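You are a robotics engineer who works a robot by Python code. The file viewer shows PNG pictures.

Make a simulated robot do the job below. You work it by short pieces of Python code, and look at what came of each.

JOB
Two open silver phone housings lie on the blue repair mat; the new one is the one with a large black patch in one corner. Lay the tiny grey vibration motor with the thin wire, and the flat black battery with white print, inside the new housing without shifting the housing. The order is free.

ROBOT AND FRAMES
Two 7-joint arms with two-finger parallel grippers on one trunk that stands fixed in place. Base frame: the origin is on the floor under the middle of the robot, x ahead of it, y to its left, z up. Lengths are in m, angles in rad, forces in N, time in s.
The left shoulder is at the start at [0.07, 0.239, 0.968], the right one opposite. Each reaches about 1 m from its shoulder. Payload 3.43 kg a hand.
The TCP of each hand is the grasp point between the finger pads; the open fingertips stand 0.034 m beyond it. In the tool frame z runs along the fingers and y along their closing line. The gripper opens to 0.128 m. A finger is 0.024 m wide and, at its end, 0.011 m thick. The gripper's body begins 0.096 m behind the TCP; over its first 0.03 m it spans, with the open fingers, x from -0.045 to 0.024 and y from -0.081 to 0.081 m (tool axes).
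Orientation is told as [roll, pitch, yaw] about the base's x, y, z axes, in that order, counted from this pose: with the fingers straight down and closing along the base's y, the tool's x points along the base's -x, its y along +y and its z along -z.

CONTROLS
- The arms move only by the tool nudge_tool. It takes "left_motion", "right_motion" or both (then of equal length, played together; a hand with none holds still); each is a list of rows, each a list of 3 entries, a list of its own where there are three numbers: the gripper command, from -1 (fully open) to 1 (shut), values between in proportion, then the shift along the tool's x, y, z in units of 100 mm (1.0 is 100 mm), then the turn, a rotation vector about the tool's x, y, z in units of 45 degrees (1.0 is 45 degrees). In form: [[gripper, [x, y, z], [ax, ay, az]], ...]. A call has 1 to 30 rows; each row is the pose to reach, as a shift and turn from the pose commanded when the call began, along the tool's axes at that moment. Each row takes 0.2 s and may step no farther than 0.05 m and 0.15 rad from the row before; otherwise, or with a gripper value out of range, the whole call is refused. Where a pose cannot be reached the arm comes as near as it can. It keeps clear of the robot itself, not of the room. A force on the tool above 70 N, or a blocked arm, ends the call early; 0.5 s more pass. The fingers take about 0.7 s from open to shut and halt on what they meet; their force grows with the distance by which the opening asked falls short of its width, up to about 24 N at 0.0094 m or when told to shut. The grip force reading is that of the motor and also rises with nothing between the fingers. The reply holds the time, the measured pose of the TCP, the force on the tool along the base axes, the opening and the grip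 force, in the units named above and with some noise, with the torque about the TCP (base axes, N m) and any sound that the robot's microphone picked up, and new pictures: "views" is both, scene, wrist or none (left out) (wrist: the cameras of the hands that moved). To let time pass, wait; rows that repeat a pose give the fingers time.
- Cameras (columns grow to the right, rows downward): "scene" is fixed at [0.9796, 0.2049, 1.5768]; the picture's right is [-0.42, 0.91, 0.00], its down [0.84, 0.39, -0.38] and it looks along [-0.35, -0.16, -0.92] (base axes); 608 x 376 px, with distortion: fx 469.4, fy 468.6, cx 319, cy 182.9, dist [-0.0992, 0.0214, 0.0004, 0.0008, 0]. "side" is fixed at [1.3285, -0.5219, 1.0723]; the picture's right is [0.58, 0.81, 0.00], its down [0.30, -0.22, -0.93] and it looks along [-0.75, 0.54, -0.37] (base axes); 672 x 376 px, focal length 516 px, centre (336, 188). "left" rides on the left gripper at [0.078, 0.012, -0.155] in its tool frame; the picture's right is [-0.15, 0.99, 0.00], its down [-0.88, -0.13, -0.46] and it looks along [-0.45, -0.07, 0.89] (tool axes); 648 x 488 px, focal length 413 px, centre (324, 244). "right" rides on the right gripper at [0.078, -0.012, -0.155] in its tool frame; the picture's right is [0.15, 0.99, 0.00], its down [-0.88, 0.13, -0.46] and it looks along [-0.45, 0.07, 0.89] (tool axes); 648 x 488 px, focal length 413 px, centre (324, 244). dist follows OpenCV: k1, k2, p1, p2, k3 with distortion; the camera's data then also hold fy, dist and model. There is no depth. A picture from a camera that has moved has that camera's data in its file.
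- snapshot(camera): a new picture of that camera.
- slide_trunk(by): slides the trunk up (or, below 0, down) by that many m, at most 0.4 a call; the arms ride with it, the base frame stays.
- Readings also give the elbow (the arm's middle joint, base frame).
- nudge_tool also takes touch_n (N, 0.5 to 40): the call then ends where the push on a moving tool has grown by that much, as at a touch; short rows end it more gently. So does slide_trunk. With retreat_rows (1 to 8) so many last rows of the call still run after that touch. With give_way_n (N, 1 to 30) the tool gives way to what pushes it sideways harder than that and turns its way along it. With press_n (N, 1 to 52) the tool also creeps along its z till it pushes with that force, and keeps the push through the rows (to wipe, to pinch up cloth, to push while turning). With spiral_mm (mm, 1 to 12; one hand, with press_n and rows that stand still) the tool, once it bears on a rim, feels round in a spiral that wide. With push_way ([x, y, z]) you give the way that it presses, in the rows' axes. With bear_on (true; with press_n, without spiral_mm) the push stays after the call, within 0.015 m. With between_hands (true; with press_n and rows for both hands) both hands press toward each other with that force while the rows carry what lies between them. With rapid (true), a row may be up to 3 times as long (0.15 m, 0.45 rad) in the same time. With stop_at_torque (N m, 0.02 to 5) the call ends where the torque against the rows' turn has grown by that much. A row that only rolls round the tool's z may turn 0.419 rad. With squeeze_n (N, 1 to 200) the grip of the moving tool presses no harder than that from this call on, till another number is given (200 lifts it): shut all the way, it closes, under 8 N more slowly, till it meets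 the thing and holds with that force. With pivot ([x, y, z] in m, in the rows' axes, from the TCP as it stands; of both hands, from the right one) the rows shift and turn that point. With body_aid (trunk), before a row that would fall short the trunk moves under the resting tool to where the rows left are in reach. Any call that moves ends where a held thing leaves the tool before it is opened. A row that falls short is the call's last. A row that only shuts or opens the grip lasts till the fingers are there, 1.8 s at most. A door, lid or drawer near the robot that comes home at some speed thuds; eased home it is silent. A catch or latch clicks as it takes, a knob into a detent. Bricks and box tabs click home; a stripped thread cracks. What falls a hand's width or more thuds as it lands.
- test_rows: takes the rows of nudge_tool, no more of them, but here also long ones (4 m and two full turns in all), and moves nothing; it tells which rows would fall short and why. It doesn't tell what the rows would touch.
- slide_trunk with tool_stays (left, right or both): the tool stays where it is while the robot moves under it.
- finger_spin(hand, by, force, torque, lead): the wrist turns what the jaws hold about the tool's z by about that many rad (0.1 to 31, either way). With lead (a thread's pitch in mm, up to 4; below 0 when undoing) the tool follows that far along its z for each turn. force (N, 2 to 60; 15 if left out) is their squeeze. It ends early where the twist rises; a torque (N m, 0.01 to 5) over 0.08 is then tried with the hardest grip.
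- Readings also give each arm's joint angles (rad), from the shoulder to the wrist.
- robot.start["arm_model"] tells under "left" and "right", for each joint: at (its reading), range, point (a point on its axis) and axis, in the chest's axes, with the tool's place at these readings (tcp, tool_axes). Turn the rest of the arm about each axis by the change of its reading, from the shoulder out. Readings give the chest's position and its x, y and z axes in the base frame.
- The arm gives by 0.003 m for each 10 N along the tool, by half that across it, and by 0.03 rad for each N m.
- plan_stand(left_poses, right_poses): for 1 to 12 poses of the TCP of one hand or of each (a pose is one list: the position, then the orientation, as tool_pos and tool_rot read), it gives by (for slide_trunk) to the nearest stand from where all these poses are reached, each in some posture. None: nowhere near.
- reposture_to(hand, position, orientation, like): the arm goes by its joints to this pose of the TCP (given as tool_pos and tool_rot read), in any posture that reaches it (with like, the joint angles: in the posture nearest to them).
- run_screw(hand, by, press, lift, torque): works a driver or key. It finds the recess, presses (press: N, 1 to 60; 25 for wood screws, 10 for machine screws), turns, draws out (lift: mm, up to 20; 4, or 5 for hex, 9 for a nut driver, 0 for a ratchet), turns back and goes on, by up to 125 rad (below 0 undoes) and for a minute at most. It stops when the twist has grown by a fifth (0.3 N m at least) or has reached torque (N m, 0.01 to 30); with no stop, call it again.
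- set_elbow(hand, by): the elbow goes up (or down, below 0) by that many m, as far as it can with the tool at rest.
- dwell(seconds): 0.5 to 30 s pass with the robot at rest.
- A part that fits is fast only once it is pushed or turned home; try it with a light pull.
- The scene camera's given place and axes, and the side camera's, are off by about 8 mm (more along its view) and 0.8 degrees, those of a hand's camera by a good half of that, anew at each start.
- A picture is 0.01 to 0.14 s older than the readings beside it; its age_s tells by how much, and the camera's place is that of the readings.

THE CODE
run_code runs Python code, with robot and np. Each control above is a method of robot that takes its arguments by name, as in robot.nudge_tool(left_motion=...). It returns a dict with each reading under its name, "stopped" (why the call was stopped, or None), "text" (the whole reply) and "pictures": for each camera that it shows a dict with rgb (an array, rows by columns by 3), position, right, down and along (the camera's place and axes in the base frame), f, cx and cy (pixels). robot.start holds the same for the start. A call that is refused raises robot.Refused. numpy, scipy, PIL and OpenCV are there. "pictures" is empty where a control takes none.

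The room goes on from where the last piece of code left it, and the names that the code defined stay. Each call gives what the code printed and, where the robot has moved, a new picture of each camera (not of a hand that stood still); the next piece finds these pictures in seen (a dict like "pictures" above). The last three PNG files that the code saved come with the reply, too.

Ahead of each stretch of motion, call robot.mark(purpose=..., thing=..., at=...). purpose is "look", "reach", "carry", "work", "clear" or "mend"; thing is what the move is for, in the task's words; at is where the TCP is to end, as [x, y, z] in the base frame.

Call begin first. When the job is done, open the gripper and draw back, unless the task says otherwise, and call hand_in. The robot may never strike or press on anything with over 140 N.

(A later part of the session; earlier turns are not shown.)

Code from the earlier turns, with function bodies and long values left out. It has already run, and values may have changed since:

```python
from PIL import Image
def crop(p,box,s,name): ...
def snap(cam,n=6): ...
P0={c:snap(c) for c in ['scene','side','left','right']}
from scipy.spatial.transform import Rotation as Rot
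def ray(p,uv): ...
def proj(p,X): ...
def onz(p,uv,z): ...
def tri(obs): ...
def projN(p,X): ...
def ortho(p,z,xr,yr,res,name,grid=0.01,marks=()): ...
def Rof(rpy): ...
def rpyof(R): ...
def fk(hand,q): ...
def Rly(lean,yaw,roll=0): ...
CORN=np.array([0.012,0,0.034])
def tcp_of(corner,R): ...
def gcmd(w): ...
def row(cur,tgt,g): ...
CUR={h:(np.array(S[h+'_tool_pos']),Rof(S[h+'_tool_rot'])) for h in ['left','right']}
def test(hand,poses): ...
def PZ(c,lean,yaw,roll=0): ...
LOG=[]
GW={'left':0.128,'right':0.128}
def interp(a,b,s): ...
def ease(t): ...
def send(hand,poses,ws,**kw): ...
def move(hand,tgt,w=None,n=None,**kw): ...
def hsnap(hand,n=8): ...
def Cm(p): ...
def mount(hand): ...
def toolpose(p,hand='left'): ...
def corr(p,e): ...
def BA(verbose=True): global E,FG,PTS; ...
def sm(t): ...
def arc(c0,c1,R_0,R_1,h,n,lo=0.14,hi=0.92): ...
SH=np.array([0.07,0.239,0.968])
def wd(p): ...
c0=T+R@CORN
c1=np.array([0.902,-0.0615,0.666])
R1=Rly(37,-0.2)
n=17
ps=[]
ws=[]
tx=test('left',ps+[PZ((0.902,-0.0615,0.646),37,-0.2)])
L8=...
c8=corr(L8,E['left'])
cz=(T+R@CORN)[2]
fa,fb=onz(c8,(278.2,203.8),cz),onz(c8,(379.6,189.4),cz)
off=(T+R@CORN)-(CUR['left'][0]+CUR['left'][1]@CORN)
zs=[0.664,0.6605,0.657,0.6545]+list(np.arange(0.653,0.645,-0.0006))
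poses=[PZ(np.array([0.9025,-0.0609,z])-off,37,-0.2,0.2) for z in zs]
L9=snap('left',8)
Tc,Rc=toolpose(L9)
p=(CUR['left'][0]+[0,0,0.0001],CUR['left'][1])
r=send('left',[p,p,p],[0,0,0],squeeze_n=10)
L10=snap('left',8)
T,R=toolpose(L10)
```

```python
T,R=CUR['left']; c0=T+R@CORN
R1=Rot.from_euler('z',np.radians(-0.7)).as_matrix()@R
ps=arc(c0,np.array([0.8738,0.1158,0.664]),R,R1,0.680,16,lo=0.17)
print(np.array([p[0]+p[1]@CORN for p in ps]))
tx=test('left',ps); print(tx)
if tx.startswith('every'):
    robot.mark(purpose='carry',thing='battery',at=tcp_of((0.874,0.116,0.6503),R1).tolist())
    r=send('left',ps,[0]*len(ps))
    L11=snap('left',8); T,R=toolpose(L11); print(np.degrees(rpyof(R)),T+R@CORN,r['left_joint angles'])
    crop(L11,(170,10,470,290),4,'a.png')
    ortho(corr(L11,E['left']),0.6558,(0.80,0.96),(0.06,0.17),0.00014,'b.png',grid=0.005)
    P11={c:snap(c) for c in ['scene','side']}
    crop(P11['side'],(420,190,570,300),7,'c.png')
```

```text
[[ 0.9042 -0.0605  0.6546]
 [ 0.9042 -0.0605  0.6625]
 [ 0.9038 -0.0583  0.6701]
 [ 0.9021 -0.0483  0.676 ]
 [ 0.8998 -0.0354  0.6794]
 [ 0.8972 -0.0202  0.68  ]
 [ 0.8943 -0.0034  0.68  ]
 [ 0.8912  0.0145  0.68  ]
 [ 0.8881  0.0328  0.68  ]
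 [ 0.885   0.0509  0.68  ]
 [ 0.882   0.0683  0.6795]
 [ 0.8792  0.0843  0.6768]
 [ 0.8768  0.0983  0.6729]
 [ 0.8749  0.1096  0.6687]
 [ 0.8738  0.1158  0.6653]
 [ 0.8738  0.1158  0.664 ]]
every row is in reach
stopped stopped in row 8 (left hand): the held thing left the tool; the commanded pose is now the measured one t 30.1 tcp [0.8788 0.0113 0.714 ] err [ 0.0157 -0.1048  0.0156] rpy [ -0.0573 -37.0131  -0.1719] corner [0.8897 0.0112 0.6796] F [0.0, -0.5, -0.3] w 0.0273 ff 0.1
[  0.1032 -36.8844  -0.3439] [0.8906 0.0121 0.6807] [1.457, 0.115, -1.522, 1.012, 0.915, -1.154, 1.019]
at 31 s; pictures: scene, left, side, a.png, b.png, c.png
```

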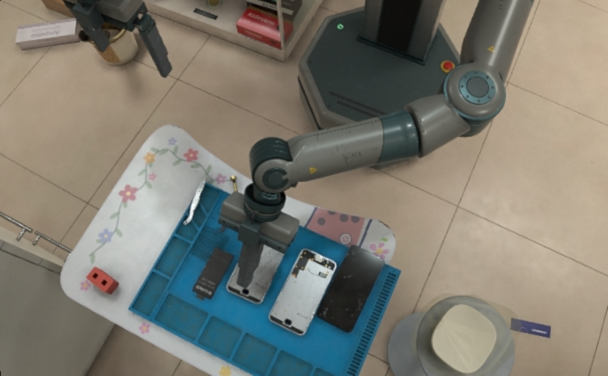

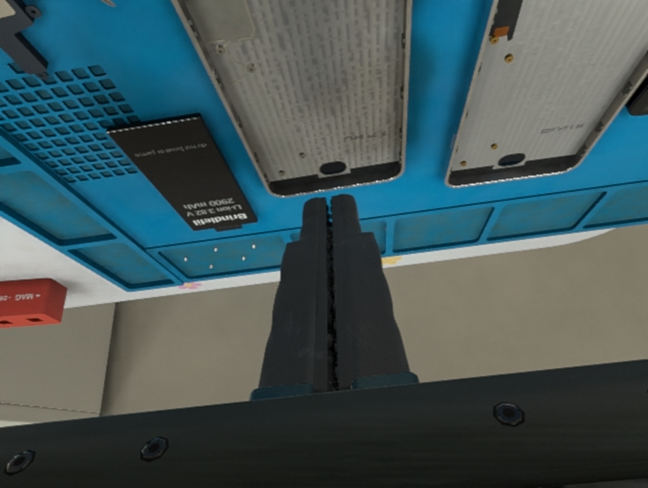

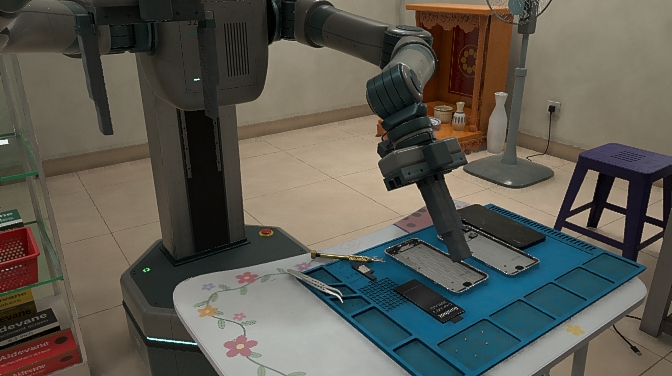

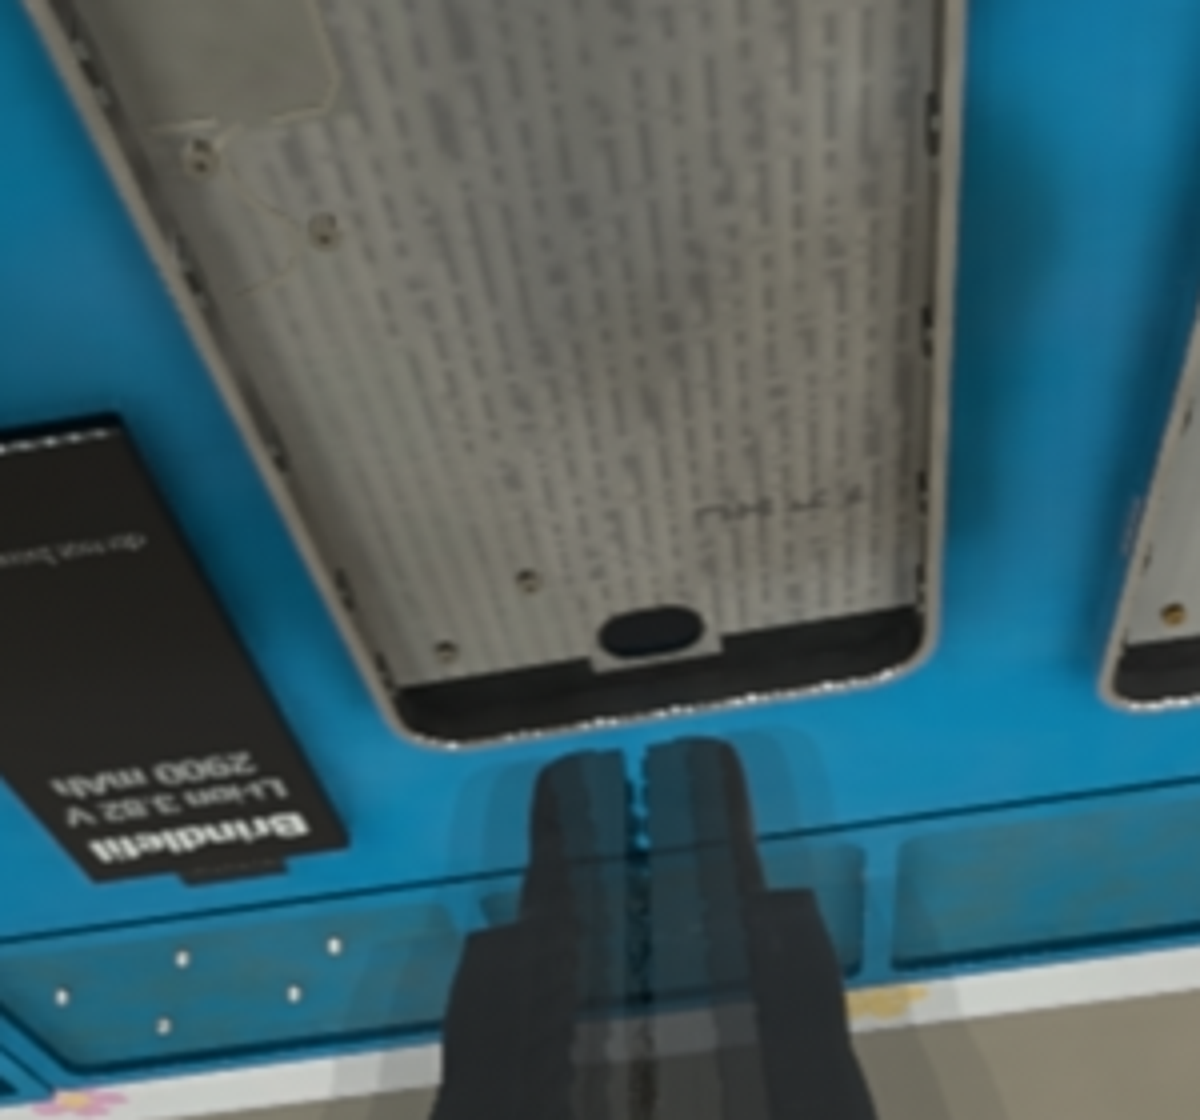

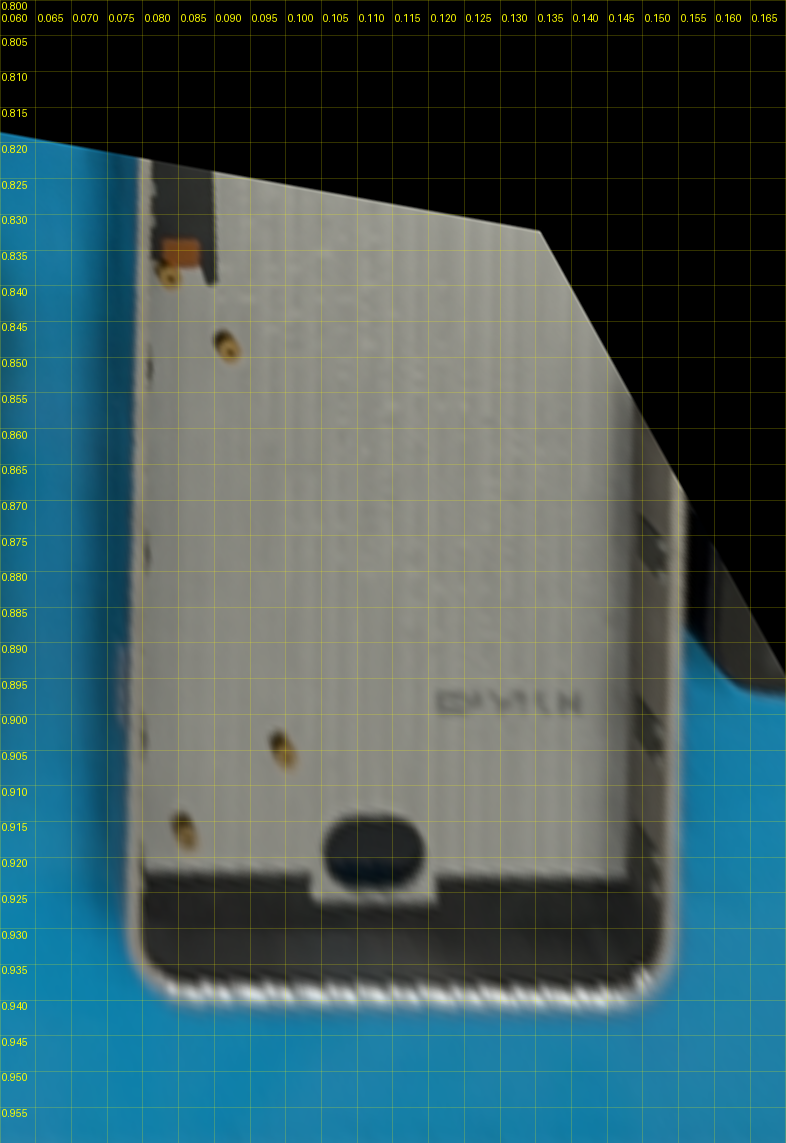

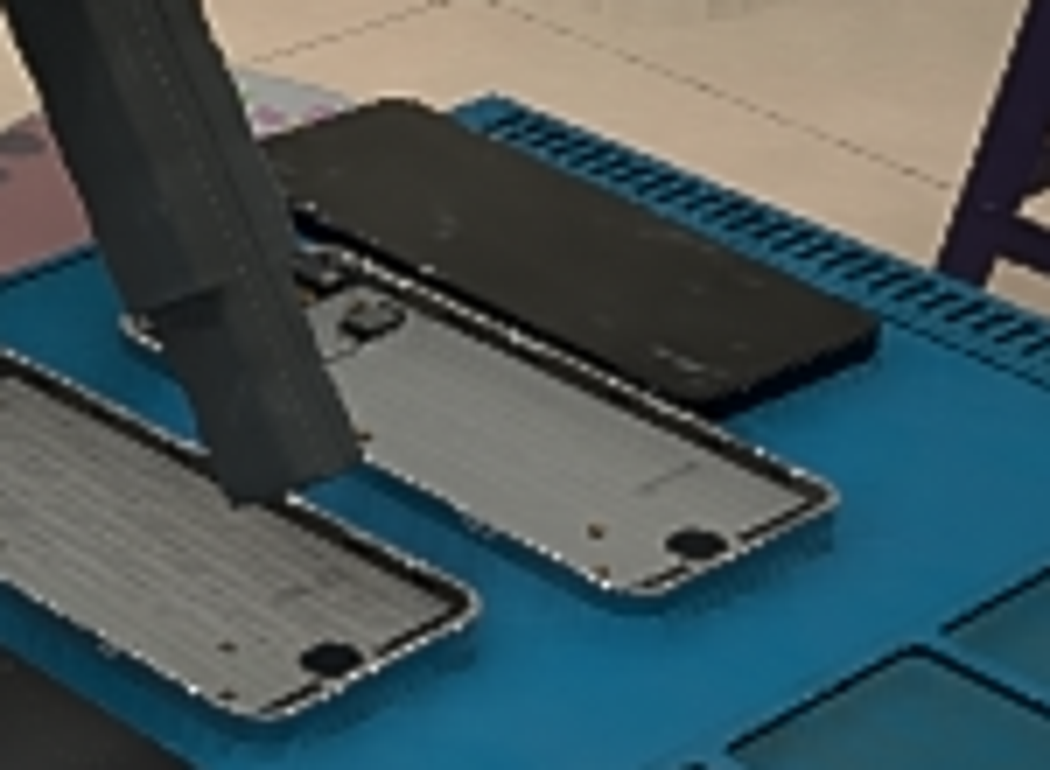

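```python
print(r['text']); print(LOG[-2]['text'])
L12=snap('left',8)
ortho(corr(L12,E['left']),0.6518,(0.84,0.98),(-0.11,-0.01),0.00013,'a.png',grid=0.005)
ims=[]
for p in [P0['scene'],P11['scene']]:
    ortho(corr(p,E['scene']),0.6518,(0.84,0.98),(-0.11,-0.01),0.0002,'t.png',grid=0.01); ims.append(np.array(Image.open('t.png')))
Image.fromarray(np.hstack(ims)).save('b.png')
a=Image.fromarray(np.clip(L10['rgb'].astype(float)*2.6,0,255).astype(np.uint8))
im=Image.new('RGB',(1200,1200)); im.paste(a.crop((255,180,305,230)).resize((600,600),Image.BICUBIC),(0,0)); im.paste(a.crop((355,170,405,220)).resize((600,600),Image.BICUBIC),(600,0))
im.paste(a.crop((245,120,295,170)).resize((600,600),Image.BICUBIC),(0,600)); im.paste(a.crop((340,105,390,155)).resize((600,600),Image.BICUBIC),(600,600)); im.save('c.png')
import os; os.remove('t.png')
```

```text
t: 30.1
left_tool_pos: [0.8788, 0.0113, 0.714]
left_tool_rot: [-0.001, -0.646, -0.003]
left_force: [0.0, -0.5, -0.3]
left_wrist_torque: [0.0, -0.03, 0.02]
left_grip_width: 0.0273
left_finger_force: 0.1
left_joint angles: [1.457, 0.115, -1.522, 1.012, 0.915, -1.154, 1.019]
left_elbow: [0.4965, 0.2554, 0.922]
right_tool_pos: [0.648, -0.3176, 0.9219]
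right_tool_rot: [0.002, 0.002, 0.001]
right_force: [-0.1, 0.2, 0.2]
right_wrist_torque: [0.0, -0.02, 0.0]
right_grip_width: 0.1279
right_finger_force: 0.0
right_joint angles: [1.679, 0.737, -1.204, 1.487, -1.525, 2.012, -2.368]
right_elbow: [0.4044, -0.5066, 1.0152]
left joints allow a turn about the tool's z of: [4.189, -2.793]
trunk travel left (down, up): [-0.448, 0.492]
chest position: [0.005, -0.0023, 0.9678]
chest axes: [[1.0, -0.0001, -0.0051], [0.0001, 1.0, 0.0014], [0.0051, -0.0014, 1.0]]
stopped in row 8 (left hand): the held thing left the tool; the commanded pose is now the measured one
t: 28.0
left_tool_pos: [0.8929, -0.0604, 0.6823]
left_tool_rot: [-0.003, -0.642, -0.001]
left_force: [-0.5, 0.5, 1.7]
left_mean force: [-1.22, 1.06, 1.9]
left_wrist_torque: [0.04, -0.04, -0.01]
left_grip_width: 0.0432
left_finger_force: 8.8
left_joint angles: [1.426, -0.119, -1.529, 0.665, 0.929, -1.058, 0.939]
left_elbow: [0.4879, 0.157, 0.9064]
right_tool_pos: [0.6479, -0.3172, 0.9222]
right_tool_rot: [0.0, 0.002, 0.001]
right_force: [0.3, 0.2, 0.1]
right_mean force: [0.15, 0.19, 0.06]
right_wrist_torque: [-0.01, -0.02, 0.01]
right_grip_width: 0.1279
right_finger_force: 0.0
right_joint angles: [1.681, 0.735, -1.204, 1.485, -1.525, 2.014, -2.367]
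right_elbow: [0.4054, -0.5025, 1.0125]
left joints allow a turn about the tool's z of: [4.014, -2.269]
trunk travel left (down, up): [-0.447, 0.493]
chest position: [0.0041, -0.0009, 0.9663]
chest axes: [[1.0, 0.0001, -0.0048], [-0.0001, 1.0, 0.0015], [0.0048, -0.0015, 1.0]]
at 31 s; pictures: a.png, b.png, c.png
```

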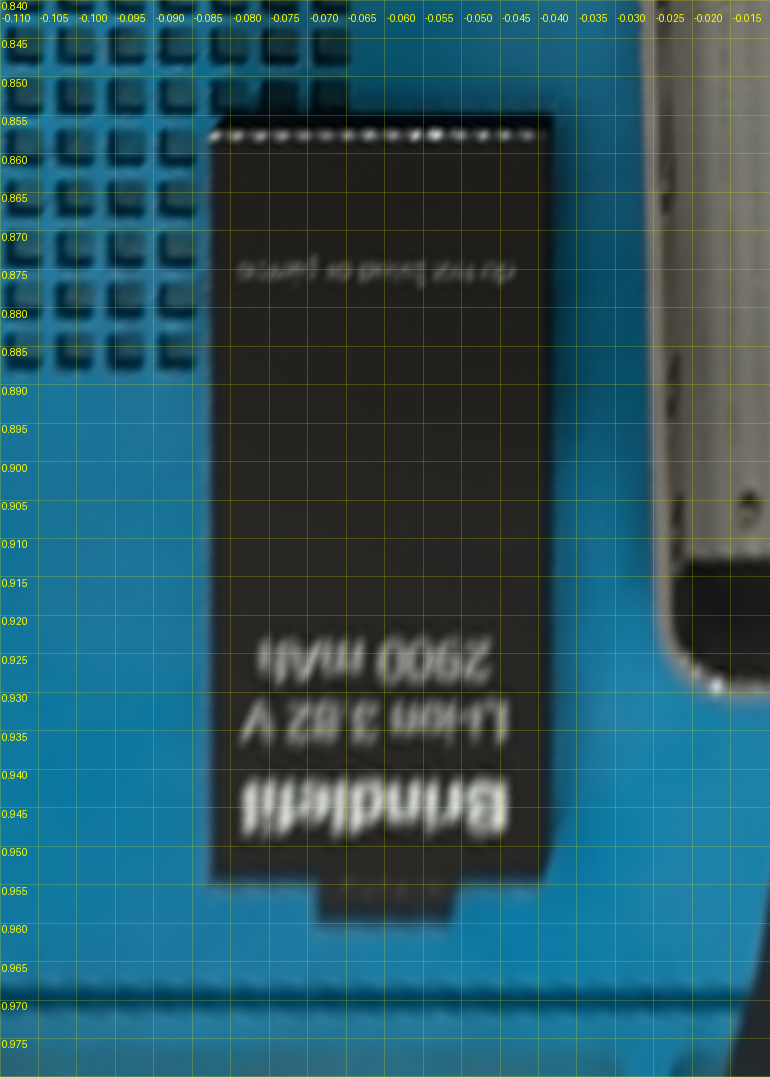

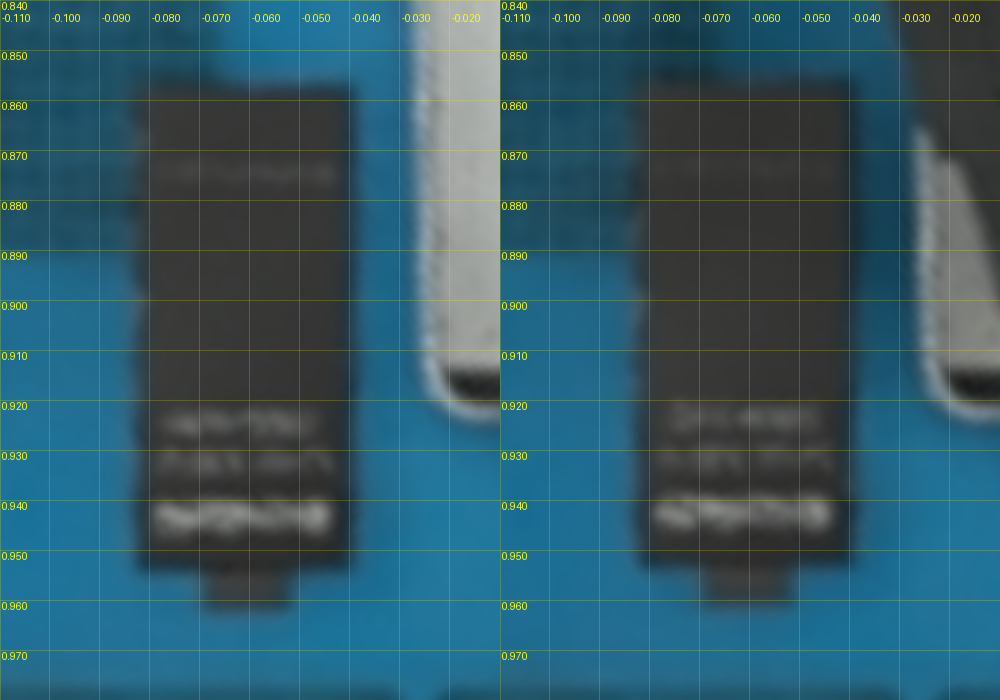

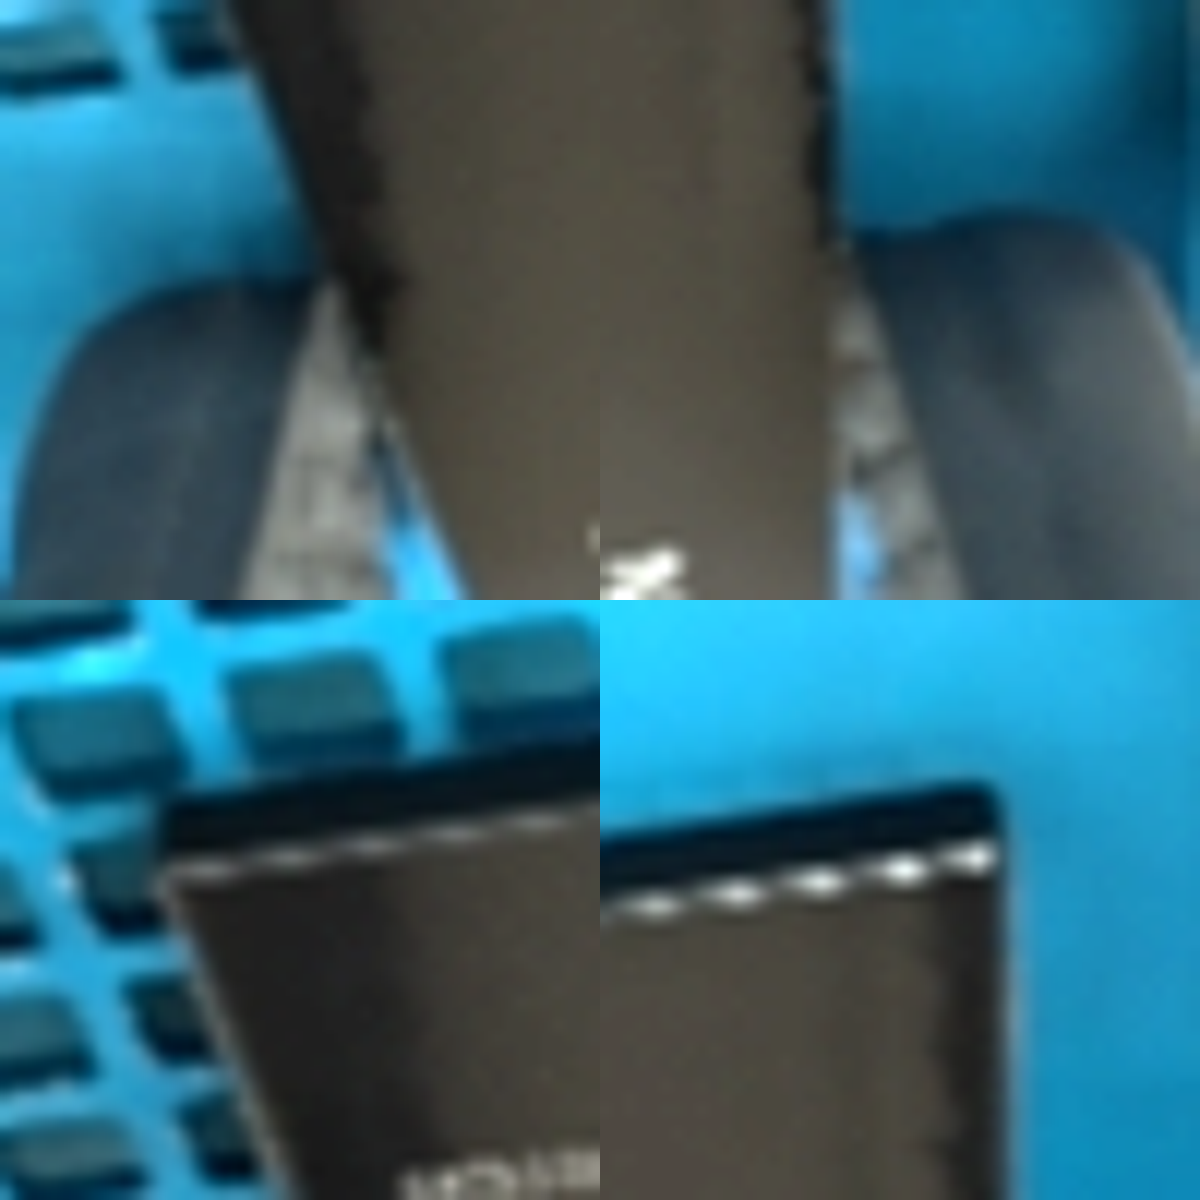

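```python
Tc,Rc=toolpose(L12); CUR['left']=((Tc+np.array(r['left_tool_pos']))/2,Rc); GW['left']=0.0
T,R=CUR['left']; c0=T+R@CORN; c1=np.array([0.902,-0.0612,0.662]); LEAN=34.5; R1=Rly(LEAN,0,0.3)
n=7; ps=[]
for i in range(n):
    t=(i+1)/n; s=sm(t); c=c0+(c1-c0)*s; c[2]=c0[2]+(c1[2]-c0[2])*t**2
    Ri=interp((c0,R),(c1,R1),s)[1]; ps.append((tcp_of(c,Ri),Ri))
low=PZ((0.903,-0.0612,0.645),LEAN,0,0.3); print(wd(low))
tx=test('left',ps+[low]); print(tx)
if tx.startswith('every'):
    robot.mark(purpose='mend',thing='battery',at=PZ((0.902,-0.0612,0.648),LEAN,0)[0].tolist())
    r=send('left',ps,[0.048]*n,squeeze_n=20)
    L13=snap('left',8); T,R=toolpose(L13); print(np.degrees(rpyof(R)),T+R@CORN,r['left_joint angles'],r['chest position'])
    crop(L13,(210,90,450,290),5,'a.png')
    ortho(corr(L13,E['left']),0.6518,(0.84,0.98),(-0.11,-0.01),0.00013,'b.png',grid=0.005)
```

```text
0.7588125597322507
every row is in reach
stopped None t 33.2 tcp [ 0.8919 -0.0603  0.6969] err [-0.0007  0.0011  0.0001] rpy [  0.2292 -34.7212   0.1146] corner [ 0.9014 -0.0601  0.6621] F [-0.3, -0.7, -0.5] w 0.0479 ff 0.0
[  0.2719 -34.7235   0.0053] [ 0.9022 -0.0606  0.6622] [1.438, -0.147, -1.482, 0.604, 0.949, -1.098, 0.876] [0.005, -0.0025, 0.9678]
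at 33 s; pictures: scene, left, side, a.png, b.png
```

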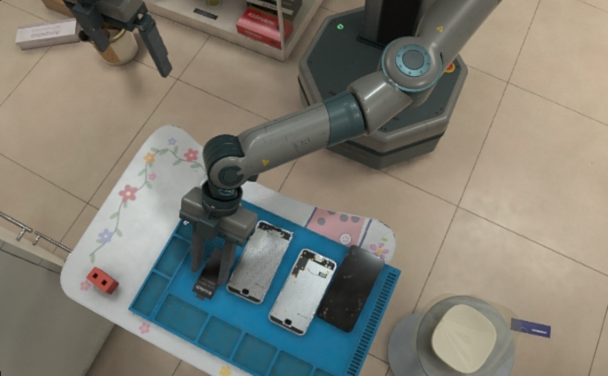

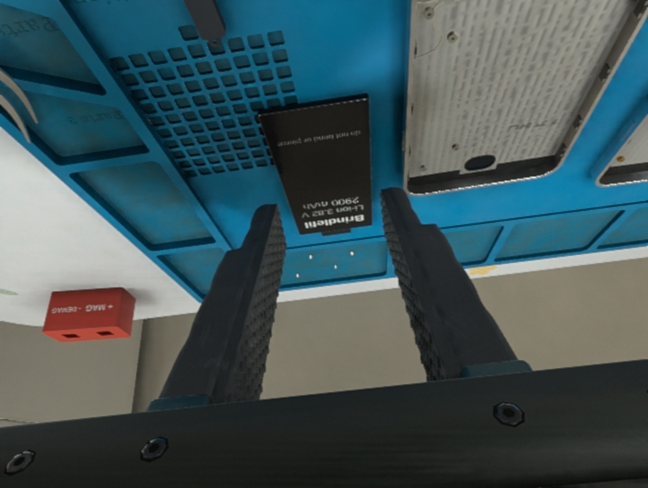

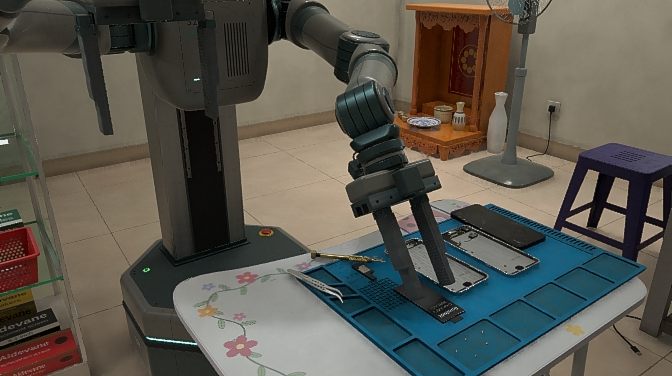

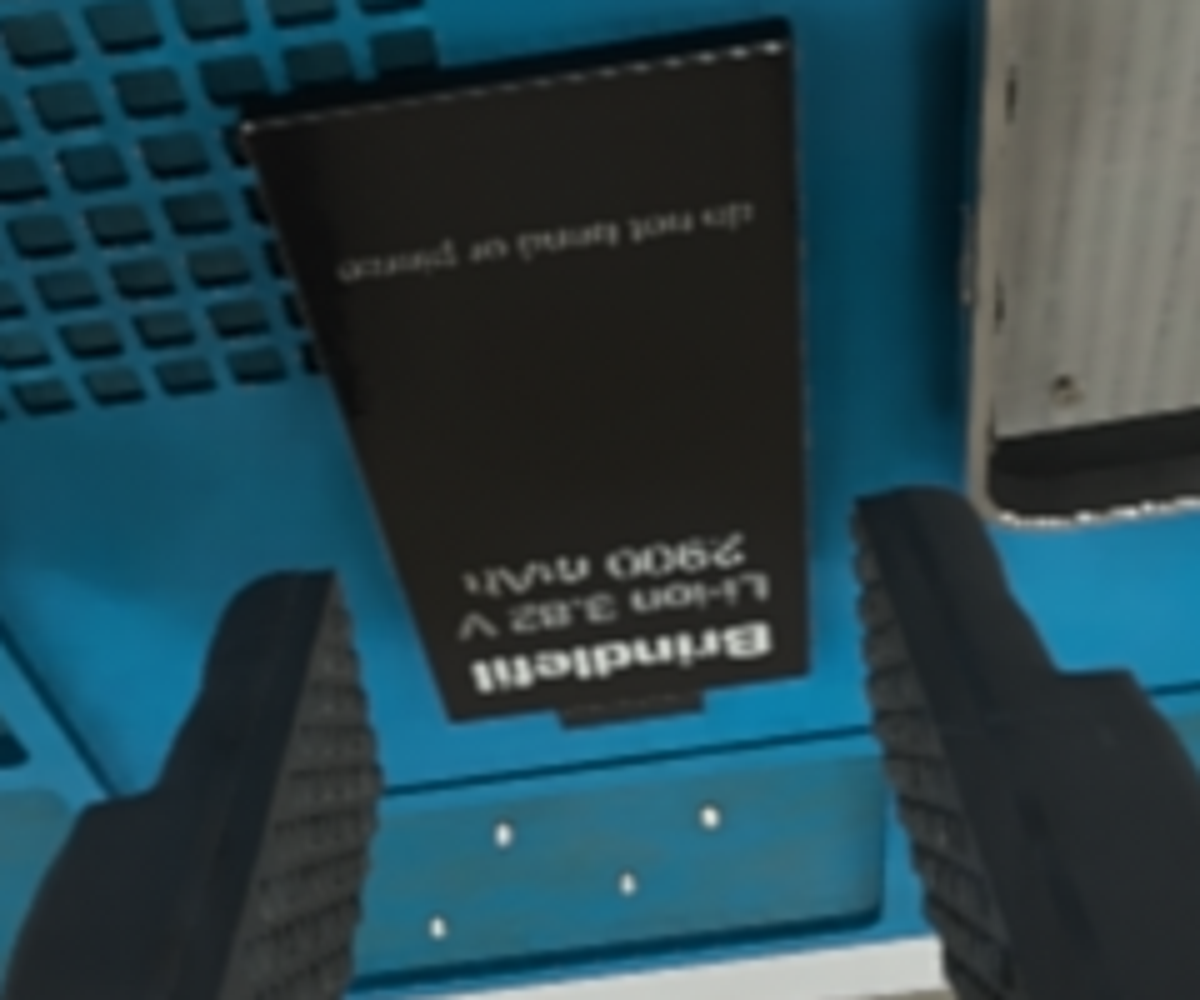

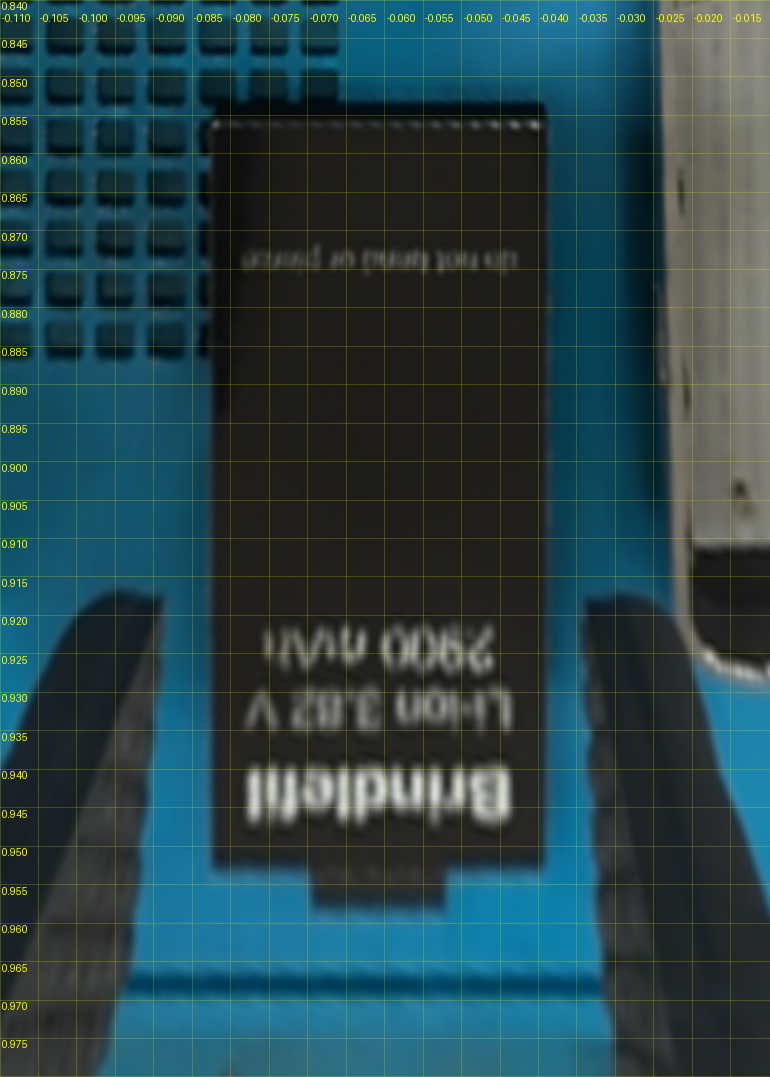

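```python
zs=[0.659,0.656,0.6535]+list(np.arange(0.652,0.644,-0.0006))
poses=[PZ(np.array([0.9023,-0.0617,z]),LEAN,0,0.05) for z in zs]
r=send('left',poses,[0.048]*len(poses),touch_n=3)
L14=snap('left',6); T,R=toolpose(L14); print(np.degrees(rpyof(R)),T+R@CORN,r['left_wrist_torque'])
crop(L14,(210,90,450,290),5,'a.png')
CUR['left']=((T+np.array(r['left_tool_pos']))/2,poses[-1][1])
cz=(CUR['left'][0]+CUR['left'][1]@CORN)[2]; print(cz)
if r['stopped'] and cz<0.6502:
    p=(CUR['left'][0]-[0,0,0.0012],CUR['left'][1])
    r=send('left',[p,p,p,p],[0.048,0,0,0],squeeze_n=20)
    print(r['text'][:420])
    L15=snap('left',6); T,R=toolpose(L15); print(np.degrees(rpyof(R)),T+R@CORN)
    crop(L15,(210,90,450,290),5,'b.png')
    S15=snap('side'); crop(S15,(370,210,550,340),6,'c.png')
```

```text
stopped stopped in row 13 (left hand): the force on the tool changed by as much as was asked; the commanded pose now lies on the row's line, as far along as the tool got t 36.3 tcp [ 0.8941 -0.0606  0.6834] err [0.0012 0.0011 0.0044] rpy [  0.1719 -35.0077   0.1719] corner [ 0.9038 -0.0605  0.6487] F [-0.4, 1.2, 1.2] w 0.0476 ff 0.1
[  0.228  -34.8252   0.1056] [ 0.9037 -0.0613  0.6495] [-0.03, 0.03, 0.03]
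0.6490097181701006
stopped None t 37.4 tcp [ 0.8927 -0.0624  0.6835] err [-0.0014 -0.0013  0.0009] rpy [ -0.1719 -34.8358   0.3438] corner [ 0.9023 -0.0624  0.6487] F [-0.1, -0.1, 2.7] w 0.0432 ff 18.7
t: 37.4
left_tool_pos: [0.8927, -0.0624, 0.6835]
left_tool_rot: [-0.003, -0.608, 0.006]
left_force: [-0.1, -0.1, 2.7]
left_mean force: [-0.16, -0.78, 3.38]
left_wrist_torque: [0.05, 0.02, 0.01]
left_grip_width: 0.0432
left_finger_force: 18.7
left_joint angles: [1.419, -0.155, -1.478, 0.583, 0.937, -1.073, 0.873]
left_elbow: [0.4868, 0.139, 0.9092]
right_tool_pos: [0.6477, -0.3175, 0.9222]
right_tool_rot: [0.0, 0.002,
[ -0.213  -34.8376   0.2182] [ 0.9043 -0.063   0.6502]
at 37 s; pictures: scene, left, side, a.png, b.png, c.png
```

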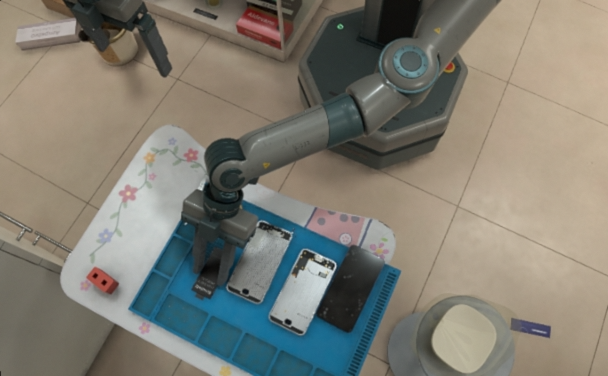

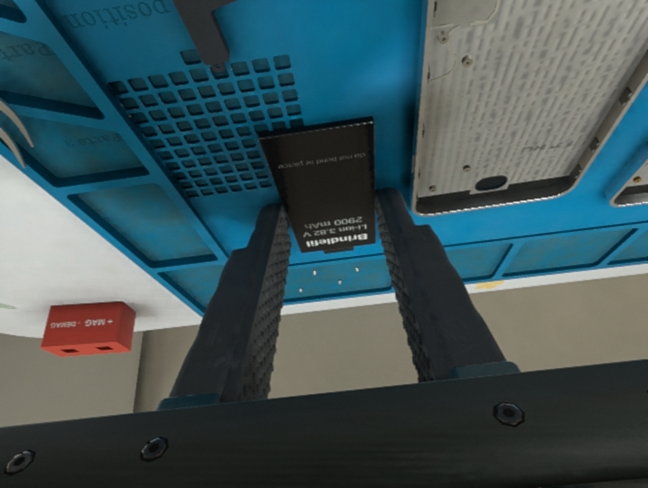

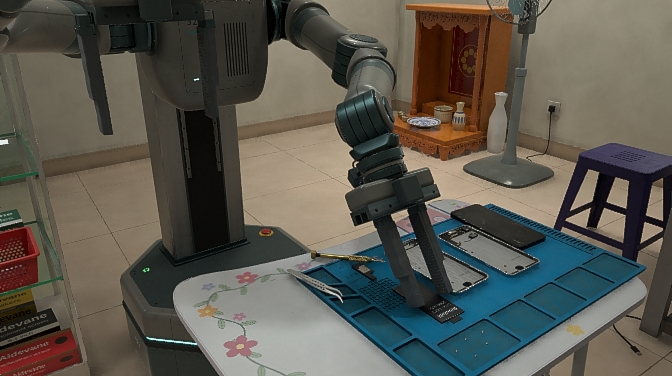

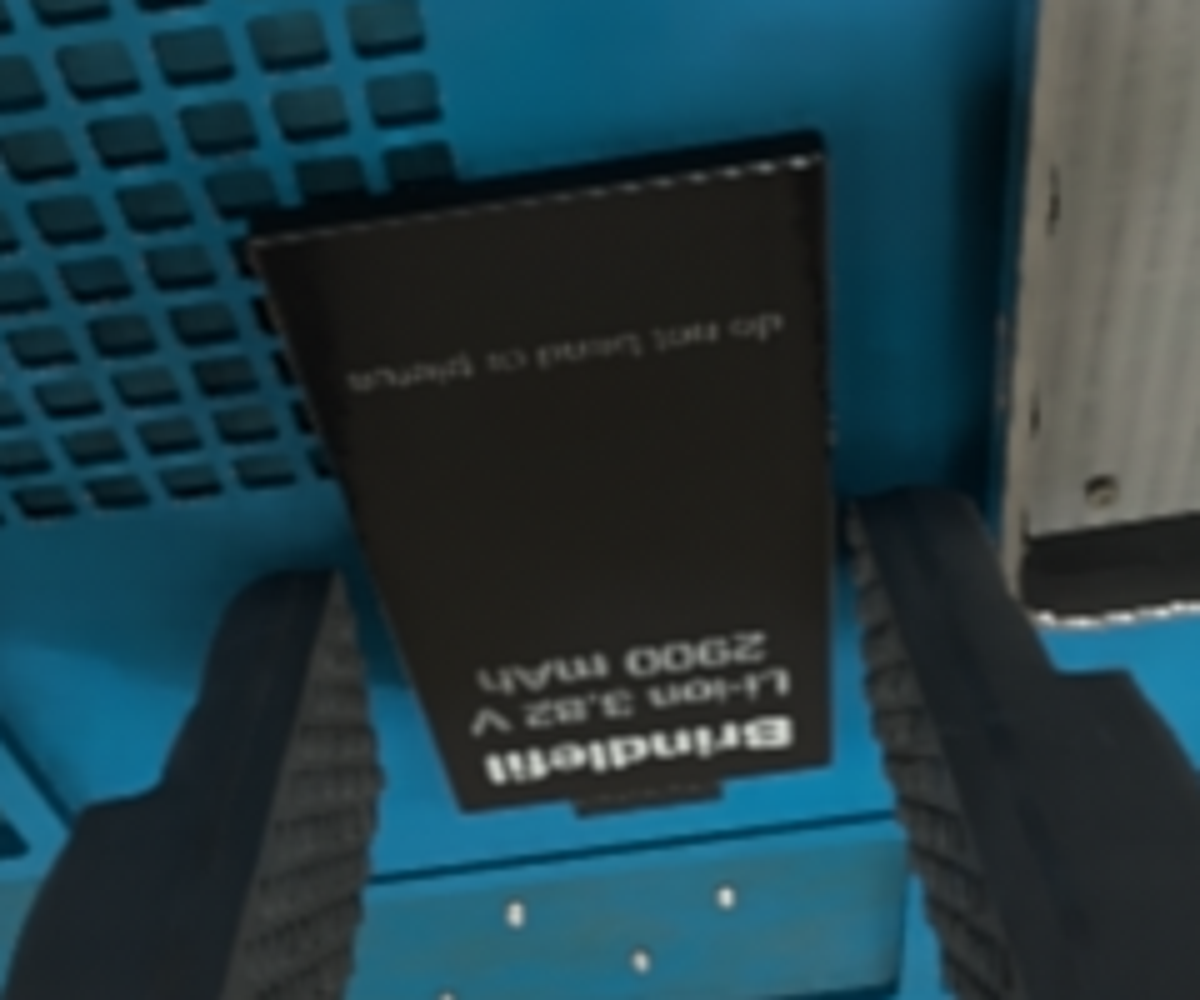

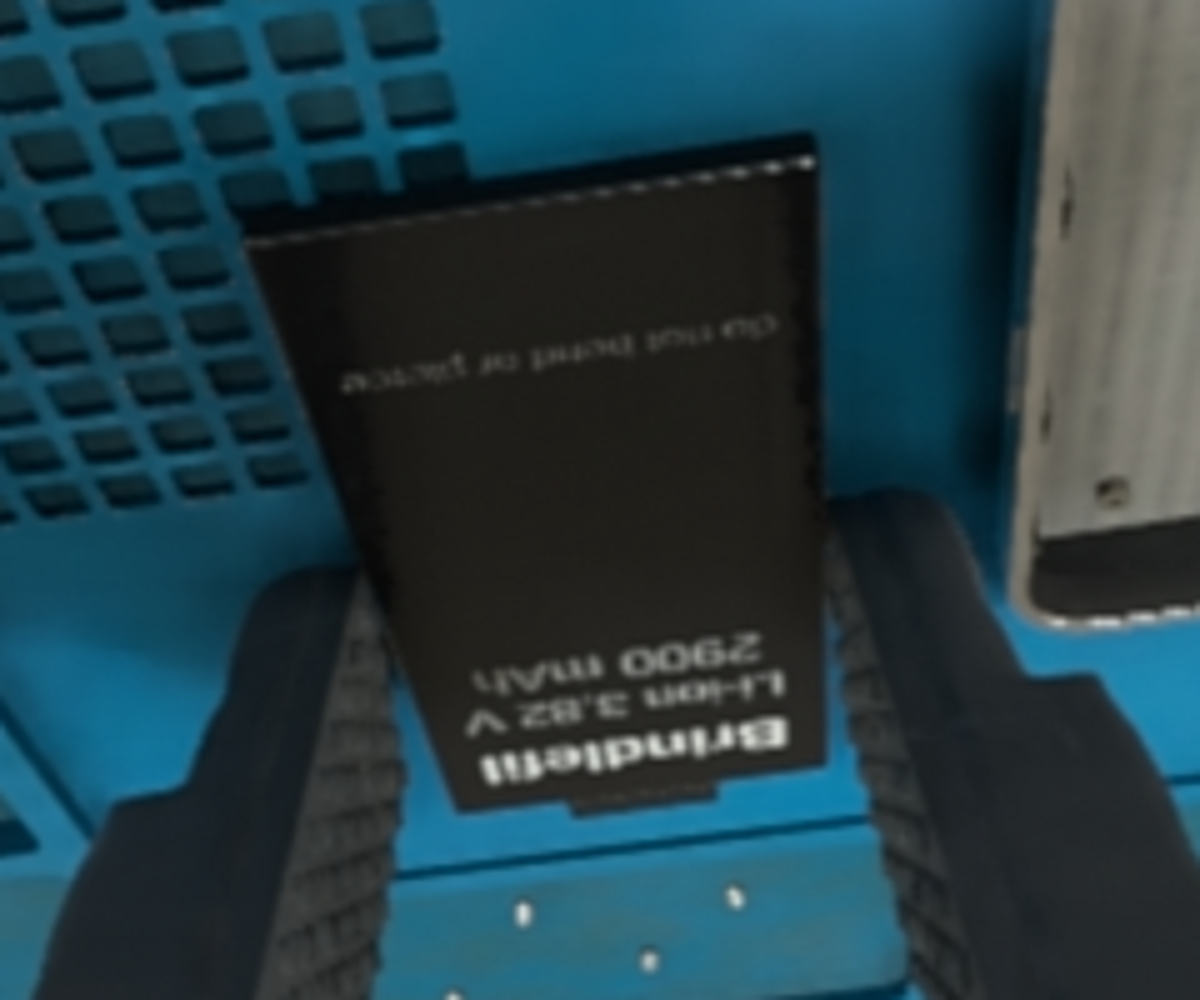

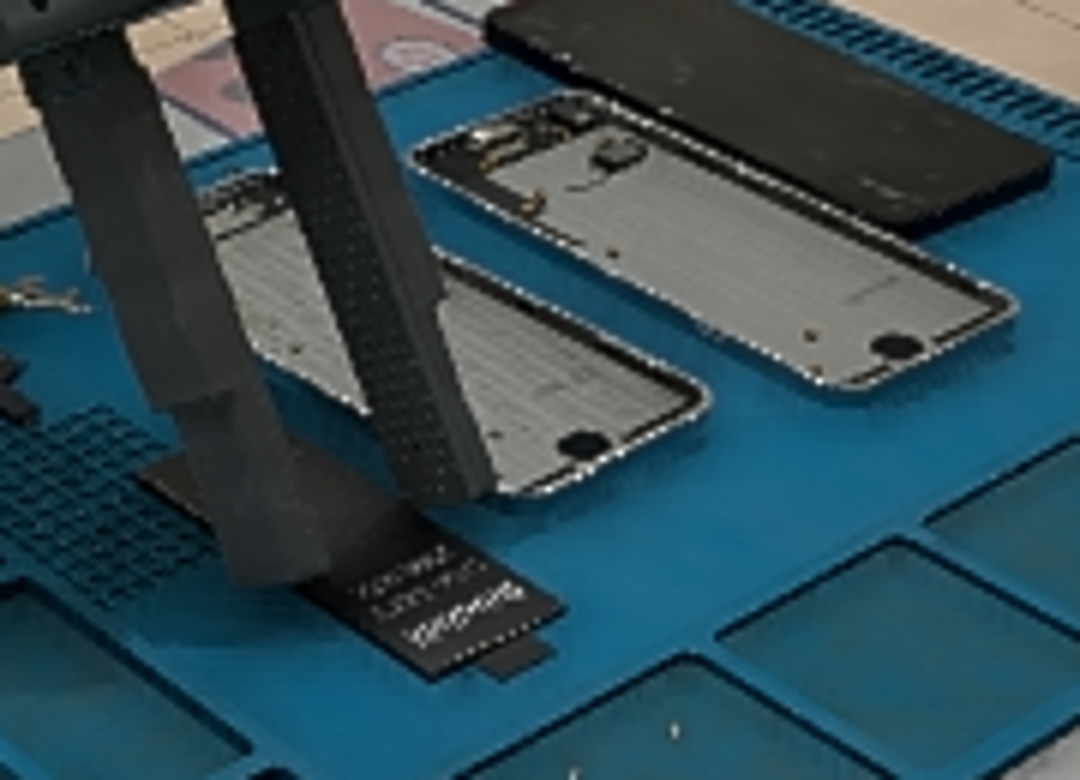

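```python
T,R=CUR['left']
robot.mark(purpose='carry',thing='battery',at=tcp_of((0.874,0.116,0.6503),R).tolist())
dz=[0.0006,0.0013,0.0021,0.003,0.0042,0.0056,0.0072,0.009,0.011]
r=send('left',[(T+[0,0,d],R) for d in dz],[0]*len(dz))
L16=snap('left',4); T,R=toolpose(L16); print(np.degrees(rpyof(R)),T+R@CORN)
crop(L16,(210,90,450,290),5,'b.png')
S16=snap('side',3); crop(S16,(370,210,550,340),6,'c.png')
```

```text
stopped None t 39.6 tcp [ 0.8937 -0.0606  0.6933] err [-0.0004  0.0005 -0.0003] rpy [ -0.2865 -34.8931   0.4584] corner [ 0.9033 -0.0607  0.6585] F [-0.2, -0.1, 0.1] w 0.0432 ff 18.8
[ -0.3165 -34.8024   0.404 ] [ 0.9038 -0.0626  0.6593]
at 40 s; pictures: scene, left, side, b.png, c.png
```

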